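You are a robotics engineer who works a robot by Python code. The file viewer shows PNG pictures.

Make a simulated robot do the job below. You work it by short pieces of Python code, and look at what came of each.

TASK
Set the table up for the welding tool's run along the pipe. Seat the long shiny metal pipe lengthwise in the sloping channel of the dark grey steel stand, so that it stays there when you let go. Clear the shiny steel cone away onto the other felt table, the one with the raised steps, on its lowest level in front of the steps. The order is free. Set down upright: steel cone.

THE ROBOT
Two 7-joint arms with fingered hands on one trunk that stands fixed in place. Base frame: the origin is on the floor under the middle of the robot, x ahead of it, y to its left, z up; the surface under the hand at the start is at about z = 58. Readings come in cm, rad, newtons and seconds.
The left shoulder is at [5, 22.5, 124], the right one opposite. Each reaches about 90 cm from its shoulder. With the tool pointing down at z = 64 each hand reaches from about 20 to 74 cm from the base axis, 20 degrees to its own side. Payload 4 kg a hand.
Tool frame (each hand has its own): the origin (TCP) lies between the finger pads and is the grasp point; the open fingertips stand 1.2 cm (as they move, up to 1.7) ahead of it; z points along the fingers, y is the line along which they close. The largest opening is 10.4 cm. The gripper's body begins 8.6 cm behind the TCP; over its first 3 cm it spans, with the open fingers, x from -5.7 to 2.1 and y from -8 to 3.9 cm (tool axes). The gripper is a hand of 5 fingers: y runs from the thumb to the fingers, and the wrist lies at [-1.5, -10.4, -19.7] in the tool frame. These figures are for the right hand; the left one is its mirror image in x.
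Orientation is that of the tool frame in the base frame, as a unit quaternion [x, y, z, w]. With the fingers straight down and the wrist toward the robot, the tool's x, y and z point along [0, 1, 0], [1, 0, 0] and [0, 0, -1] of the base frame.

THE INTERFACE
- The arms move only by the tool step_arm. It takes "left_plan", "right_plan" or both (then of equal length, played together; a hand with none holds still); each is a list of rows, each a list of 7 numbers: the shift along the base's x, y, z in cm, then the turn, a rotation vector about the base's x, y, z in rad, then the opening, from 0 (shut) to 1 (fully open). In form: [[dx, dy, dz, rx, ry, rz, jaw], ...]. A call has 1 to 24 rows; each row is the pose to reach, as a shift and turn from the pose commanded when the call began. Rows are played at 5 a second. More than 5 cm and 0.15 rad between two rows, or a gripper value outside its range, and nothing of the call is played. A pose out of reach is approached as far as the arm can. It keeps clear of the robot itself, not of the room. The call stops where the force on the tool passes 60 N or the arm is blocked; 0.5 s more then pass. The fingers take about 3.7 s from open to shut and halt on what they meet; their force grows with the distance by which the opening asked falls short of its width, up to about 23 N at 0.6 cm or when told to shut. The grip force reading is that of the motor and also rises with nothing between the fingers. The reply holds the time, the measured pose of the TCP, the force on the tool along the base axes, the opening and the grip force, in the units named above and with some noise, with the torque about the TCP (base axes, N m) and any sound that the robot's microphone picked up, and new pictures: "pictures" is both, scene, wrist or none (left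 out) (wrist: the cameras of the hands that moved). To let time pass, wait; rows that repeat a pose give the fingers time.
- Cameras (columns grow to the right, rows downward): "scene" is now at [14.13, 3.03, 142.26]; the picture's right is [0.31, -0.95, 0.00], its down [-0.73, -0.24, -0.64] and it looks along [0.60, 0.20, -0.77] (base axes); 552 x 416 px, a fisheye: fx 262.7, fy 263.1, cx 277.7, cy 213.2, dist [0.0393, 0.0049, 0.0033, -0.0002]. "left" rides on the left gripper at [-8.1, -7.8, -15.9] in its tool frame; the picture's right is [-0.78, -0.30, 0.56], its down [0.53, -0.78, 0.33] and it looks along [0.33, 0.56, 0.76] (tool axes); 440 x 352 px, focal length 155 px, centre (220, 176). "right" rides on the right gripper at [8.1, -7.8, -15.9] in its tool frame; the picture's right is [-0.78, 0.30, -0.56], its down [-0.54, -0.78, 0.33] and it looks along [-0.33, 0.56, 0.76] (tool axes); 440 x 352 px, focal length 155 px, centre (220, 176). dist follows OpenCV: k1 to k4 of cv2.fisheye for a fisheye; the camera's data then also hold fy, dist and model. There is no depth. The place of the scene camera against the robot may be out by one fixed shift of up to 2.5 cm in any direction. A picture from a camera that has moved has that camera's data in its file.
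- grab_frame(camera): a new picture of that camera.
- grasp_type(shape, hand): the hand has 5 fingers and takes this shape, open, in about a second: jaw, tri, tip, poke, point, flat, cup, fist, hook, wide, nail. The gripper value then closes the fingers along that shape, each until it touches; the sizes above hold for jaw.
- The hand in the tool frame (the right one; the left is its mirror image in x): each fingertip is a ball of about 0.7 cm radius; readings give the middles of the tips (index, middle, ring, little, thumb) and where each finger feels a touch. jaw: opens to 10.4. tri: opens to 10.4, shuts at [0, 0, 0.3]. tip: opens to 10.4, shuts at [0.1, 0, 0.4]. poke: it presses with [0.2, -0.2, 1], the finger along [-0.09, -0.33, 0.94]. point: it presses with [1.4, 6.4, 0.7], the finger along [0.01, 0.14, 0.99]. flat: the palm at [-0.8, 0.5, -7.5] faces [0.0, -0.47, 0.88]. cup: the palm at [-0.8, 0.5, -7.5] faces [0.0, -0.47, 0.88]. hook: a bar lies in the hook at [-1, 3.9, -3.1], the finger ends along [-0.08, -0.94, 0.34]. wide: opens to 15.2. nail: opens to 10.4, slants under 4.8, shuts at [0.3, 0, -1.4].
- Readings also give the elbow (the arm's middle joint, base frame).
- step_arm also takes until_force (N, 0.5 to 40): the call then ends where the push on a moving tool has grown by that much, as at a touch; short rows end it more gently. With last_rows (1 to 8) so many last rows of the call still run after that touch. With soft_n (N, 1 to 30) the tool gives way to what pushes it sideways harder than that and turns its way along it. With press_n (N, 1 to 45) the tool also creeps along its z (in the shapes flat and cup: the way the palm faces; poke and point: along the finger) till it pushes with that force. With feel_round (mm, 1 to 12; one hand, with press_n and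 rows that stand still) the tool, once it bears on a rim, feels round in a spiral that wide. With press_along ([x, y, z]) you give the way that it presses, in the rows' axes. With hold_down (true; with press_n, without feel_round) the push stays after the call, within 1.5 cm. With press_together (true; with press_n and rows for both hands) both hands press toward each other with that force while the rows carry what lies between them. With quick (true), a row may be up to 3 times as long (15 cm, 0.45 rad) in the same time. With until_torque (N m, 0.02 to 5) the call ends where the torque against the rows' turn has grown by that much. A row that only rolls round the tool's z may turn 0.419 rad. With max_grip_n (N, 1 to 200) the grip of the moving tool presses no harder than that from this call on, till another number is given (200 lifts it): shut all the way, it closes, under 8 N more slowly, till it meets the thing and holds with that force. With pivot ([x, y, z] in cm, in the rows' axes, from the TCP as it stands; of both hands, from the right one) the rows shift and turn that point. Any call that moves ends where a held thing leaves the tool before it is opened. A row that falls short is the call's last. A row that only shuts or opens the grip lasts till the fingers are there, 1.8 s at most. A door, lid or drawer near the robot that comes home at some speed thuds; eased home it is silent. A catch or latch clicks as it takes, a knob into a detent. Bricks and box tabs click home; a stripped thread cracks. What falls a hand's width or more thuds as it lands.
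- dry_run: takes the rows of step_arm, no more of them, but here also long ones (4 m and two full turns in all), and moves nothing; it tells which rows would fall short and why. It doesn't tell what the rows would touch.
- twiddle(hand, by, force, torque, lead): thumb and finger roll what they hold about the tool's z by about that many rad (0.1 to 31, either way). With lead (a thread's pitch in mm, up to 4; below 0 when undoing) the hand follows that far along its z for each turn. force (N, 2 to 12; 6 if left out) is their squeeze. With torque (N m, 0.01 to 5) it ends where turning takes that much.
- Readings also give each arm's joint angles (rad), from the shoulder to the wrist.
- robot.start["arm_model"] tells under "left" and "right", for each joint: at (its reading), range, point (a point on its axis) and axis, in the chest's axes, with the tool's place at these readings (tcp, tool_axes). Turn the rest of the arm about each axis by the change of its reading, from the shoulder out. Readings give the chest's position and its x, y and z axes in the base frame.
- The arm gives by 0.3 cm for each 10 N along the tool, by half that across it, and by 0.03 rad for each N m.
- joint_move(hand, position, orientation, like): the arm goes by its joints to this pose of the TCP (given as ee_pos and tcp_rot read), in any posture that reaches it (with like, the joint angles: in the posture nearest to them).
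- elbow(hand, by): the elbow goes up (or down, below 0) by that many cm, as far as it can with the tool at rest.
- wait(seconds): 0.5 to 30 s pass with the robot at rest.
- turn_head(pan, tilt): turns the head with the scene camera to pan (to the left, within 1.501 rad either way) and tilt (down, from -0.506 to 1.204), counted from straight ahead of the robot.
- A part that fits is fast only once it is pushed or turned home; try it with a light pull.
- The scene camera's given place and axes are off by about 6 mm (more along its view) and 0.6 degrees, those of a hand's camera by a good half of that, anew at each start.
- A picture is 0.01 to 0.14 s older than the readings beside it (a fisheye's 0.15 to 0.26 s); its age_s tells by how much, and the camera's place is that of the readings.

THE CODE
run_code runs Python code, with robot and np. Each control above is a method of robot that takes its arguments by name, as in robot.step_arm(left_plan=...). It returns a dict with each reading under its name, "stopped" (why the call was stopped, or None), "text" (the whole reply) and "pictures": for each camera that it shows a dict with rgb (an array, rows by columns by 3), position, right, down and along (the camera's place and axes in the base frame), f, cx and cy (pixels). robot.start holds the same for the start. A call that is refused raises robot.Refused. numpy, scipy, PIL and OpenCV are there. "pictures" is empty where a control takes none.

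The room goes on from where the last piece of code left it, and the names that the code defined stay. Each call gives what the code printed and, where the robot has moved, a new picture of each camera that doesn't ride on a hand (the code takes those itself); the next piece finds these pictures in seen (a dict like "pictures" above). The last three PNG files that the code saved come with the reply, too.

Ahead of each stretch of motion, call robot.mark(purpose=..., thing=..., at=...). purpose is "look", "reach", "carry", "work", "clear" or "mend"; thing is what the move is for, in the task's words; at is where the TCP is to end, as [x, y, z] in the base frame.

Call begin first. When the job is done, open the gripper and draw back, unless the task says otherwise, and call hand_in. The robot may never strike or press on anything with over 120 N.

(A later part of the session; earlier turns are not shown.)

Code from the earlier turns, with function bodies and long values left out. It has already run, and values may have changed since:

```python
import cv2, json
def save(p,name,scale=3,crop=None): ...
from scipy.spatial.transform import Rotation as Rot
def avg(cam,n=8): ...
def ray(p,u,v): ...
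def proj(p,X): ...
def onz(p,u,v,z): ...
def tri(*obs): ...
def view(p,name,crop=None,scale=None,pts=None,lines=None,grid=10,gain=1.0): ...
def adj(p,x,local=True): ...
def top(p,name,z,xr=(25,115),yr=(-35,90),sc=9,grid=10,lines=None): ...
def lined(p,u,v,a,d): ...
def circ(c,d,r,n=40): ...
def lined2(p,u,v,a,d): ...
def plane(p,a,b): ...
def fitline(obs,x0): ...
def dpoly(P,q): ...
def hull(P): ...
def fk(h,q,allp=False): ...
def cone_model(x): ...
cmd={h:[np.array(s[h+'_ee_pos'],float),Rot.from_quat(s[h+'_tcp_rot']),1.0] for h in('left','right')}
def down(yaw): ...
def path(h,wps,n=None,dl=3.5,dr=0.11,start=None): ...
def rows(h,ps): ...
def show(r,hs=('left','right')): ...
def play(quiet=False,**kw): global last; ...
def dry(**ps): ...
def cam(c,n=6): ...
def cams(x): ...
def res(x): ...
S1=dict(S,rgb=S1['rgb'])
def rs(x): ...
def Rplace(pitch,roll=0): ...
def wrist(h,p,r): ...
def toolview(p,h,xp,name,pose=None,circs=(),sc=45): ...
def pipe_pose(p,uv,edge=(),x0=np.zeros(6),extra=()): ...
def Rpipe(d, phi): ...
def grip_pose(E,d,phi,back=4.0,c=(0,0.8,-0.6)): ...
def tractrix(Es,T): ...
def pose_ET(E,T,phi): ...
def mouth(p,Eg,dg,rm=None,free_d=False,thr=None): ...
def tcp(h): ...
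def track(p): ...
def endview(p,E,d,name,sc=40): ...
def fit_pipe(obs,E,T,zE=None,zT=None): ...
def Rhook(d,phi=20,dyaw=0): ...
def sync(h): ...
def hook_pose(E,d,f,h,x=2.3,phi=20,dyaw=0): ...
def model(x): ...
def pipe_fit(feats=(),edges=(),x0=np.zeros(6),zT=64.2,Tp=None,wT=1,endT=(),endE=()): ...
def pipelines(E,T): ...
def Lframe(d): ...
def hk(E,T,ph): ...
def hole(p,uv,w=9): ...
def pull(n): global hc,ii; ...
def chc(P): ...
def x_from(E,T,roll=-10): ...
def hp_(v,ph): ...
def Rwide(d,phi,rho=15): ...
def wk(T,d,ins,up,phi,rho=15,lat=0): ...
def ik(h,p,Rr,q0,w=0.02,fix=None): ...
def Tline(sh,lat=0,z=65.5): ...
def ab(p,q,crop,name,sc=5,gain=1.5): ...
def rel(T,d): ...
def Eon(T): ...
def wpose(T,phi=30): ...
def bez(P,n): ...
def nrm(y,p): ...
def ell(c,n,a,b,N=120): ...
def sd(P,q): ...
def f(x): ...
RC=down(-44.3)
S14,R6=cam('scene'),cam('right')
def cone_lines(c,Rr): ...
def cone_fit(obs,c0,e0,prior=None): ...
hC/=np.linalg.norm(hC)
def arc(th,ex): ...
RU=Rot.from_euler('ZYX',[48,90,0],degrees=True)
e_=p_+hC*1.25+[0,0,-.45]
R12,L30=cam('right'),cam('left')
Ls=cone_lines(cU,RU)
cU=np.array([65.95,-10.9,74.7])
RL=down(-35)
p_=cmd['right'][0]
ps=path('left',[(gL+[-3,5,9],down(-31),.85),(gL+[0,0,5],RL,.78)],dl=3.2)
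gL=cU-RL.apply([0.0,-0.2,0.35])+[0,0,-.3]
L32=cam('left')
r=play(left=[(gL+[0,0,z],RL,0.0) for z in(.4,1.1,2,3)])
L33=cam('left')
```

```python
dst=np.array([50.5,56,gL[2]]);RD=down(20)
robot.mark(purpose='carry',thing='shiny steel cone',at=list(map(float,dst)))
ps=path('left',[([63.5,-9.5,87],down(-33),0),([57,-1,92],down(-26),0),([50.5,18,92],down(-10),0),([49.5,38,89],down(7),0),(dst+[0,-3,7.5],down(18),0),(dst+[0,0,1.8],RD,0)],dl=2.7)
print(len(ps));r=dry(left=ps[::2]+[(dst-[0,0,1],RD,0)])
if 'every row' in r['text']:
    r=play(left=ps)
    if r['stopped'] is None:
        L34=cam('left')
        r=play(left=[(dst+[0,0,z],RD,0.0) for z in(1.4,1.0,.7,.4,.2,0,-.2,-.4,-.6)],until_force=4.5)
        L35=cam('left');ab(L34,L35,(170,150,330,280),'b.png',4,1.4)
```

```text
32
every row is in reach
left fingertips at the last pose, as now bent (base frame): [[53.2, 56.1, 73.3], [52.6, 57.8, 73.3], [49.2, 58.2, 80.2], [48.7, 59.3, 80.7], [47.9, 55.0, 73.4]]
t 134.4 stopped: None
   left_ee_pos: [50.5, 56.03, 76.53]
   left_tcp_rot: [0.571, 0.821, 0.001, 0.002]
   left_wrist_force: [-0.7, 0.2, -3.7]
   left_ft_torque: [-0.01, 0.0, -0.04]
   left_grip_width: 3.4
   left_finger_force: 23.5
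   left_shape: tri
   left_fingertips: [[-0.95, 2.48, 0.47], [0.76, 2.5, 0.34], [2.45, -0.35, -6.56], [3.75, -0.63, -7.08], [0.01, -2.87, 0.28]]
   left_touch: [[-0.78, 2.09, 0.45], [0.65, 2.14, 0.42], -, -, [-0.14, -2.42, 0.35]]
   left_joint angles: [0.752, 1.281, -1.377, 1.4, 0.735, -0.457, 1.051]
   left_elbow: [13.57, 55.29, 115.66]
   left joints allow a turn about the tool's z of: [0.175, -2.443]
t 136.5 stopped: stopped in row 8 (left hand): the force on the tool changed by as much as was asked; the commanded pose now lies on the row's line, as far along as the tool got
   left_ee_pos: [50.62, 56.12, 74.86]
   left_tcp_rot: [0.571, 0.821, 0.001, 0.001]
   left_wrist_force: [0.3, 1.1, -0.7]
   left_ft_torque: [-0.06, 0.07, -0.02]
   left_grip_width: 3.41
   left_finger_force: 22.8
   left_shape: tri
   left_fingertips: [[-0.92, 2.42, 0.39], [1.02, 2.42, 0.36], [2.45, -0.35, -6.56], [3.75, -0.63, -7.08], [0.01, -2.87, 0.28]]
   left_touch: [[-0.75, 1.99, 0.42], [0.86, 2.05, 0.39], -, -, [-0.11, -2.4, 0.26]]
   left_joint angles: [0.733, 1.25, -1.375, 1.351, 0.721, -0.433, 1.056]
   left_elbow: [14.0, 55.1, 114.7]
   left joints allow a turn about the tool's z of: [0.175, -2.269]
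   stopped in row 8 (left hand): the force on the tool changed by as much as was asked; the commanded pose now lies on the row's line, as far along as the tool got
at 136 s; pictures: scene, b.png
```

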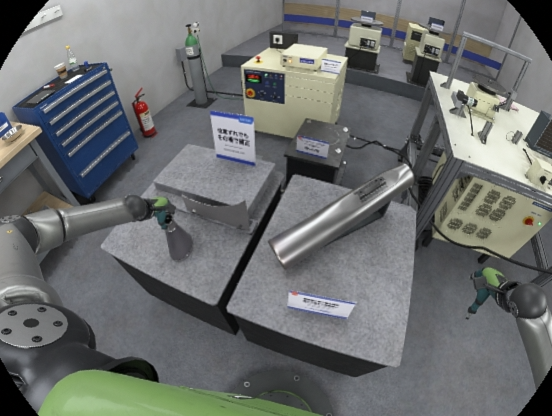

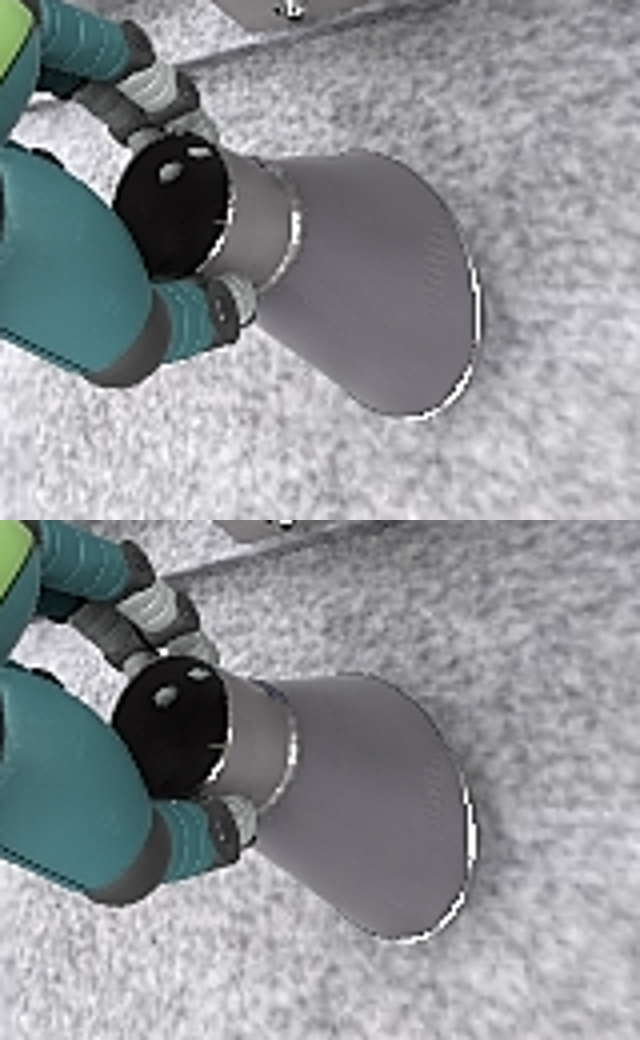

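```python
p_,R_,_=cmd['left'];end=np.array([39,52,94.])
robot.mark(purpose='clear',thing='shiny steel cone',at=list(map(float,end)))
o1=[(p_,R_,.7)]
r=play(left=o1+path('left',[(p_+[0,0,6],R_,.9),(end,R_,1)],start=o1[0]))
S17,L36,R13=cam('scene'),cam('left'),cam('right')
ab(S1,S17,(130,100,430,330),'a.png',3,1.1);view(L36,'b.png',grid=0,scale=2.5,lines=cone_lines(np.array([50.45,56.05,74.7]),Rot.from_euler('ZYX',[103,90,0],degrees=True)));view(R13,'r.png',grid=0,scale=2.5)
for n,(a,b,cr) in dict(pipe=(S14,S17,(300,165,412,230)),sign=(S1,S17,(285,290,345,320)),stand=(S1,S17,(365,212,395,230)),plate=(S1,S17,(190,190,258,232))).items():
    g=[z['rgb'].mean(2)[cr[1]:cr[3],cr[0]:cr[2]].astype(np.float32) for z in(a,b)]
    print(n,cv2.findTransformECC(g[0],g[1],np.eye(2,3,dtype=np.float32),cv2.MOTION_TRANSLATION)[1][:,2])
```

```text
t 139.6 stopped: None
   left_ee_pos: [38.74, 51.7, 94.17]
   left_tcp_rot: [0.571, 0.821, 0.002, -0.001]
   left_wrist_force: [-1.0, -0.5, -0.1]
   left_ft_torque: [-0.01, 0.0, -0.02]
   left_grip_width: 10.31
   left_finger_force: 0.1
   left_shape: tri
   left_fingertips: [[-0.92, 5.7, 0.23], [0.73, 5.91, 0.4], [2.45, -0.69, -5.53], [3.61, -0.77, -6.16], [0.05, -5.86, 0.28]]
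   left_joint angles: [0.88, 1.829, -1.34, 2.107, 0.841, -0.681, 1.094]
   left_elbow: [-0.19, 56.97, 128.71]
   left joints allow a turn about the tool's z of: [0.349, -2.269]
pipe [ 0.02 -0.02]
sign [ 0.03 -0.02]
stand [-0.24  0.67]
plate [-0.27 -0.15]
at 140 s; pictures: scene, a.png, b.png, r.png
```

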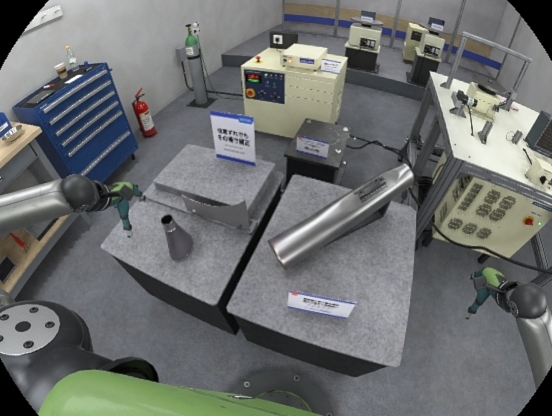

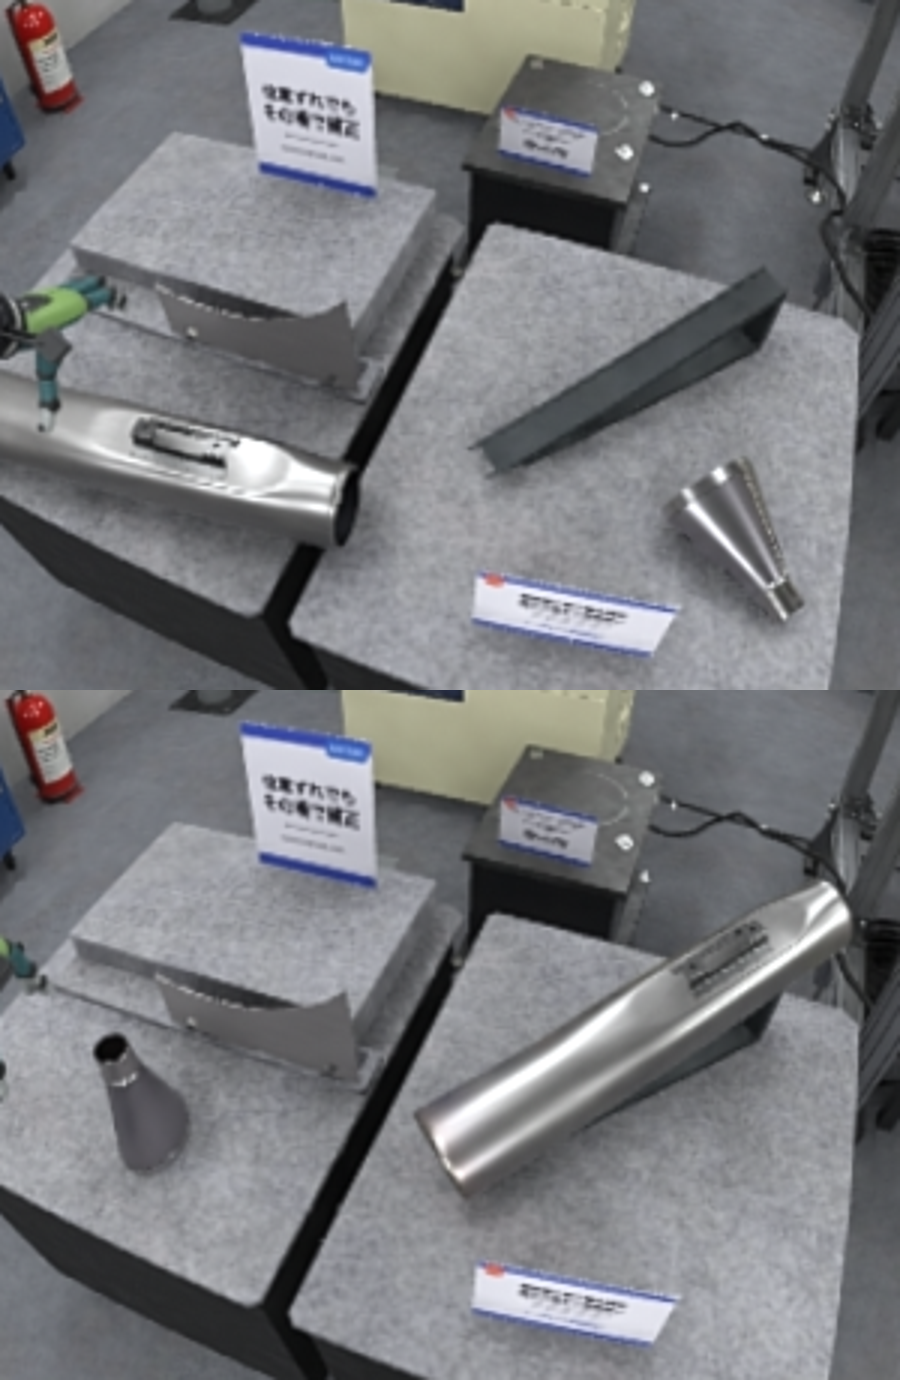

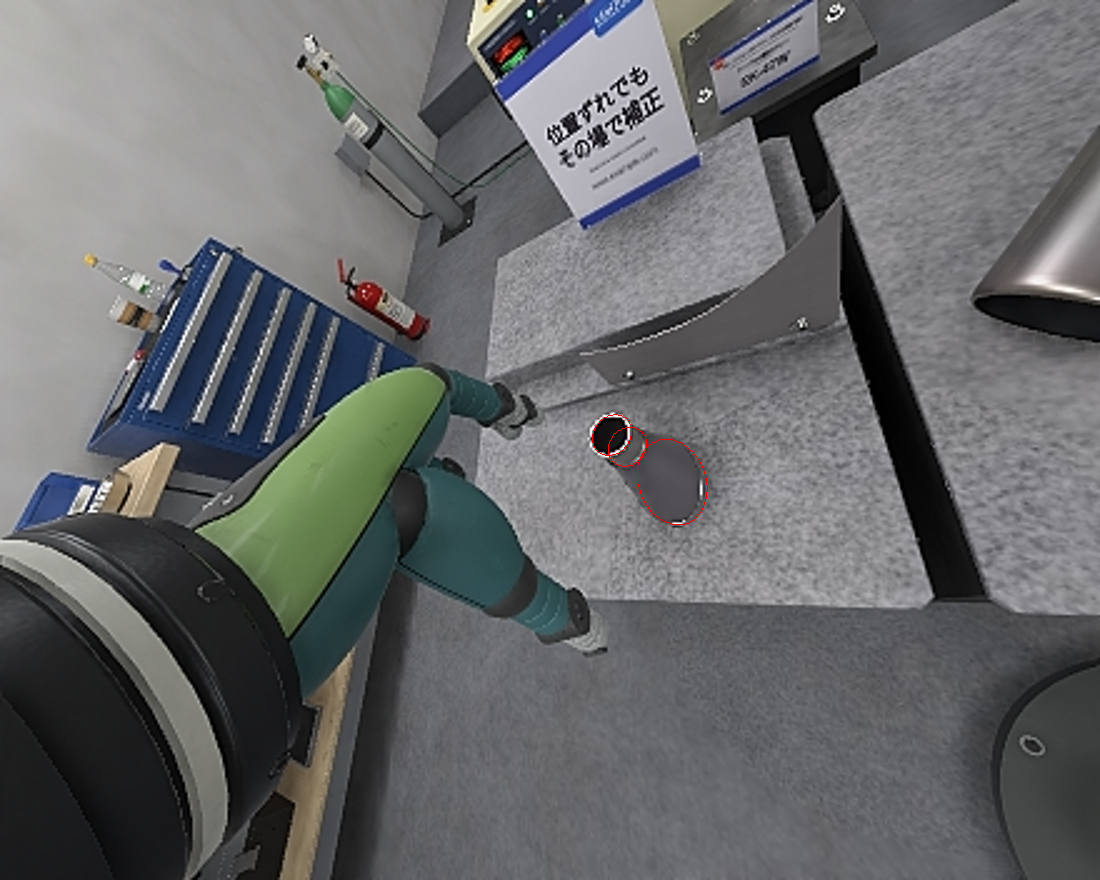

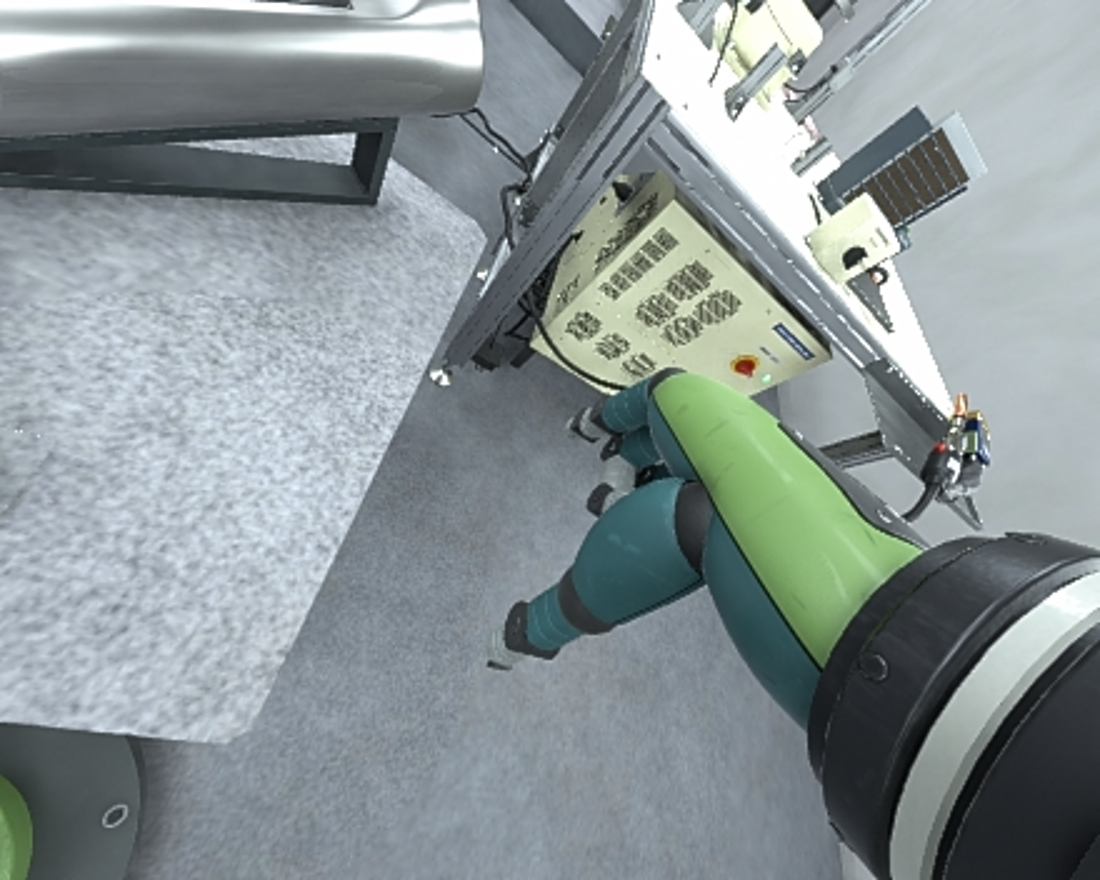

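Request:
hand_in()

```text
Handed in.
```

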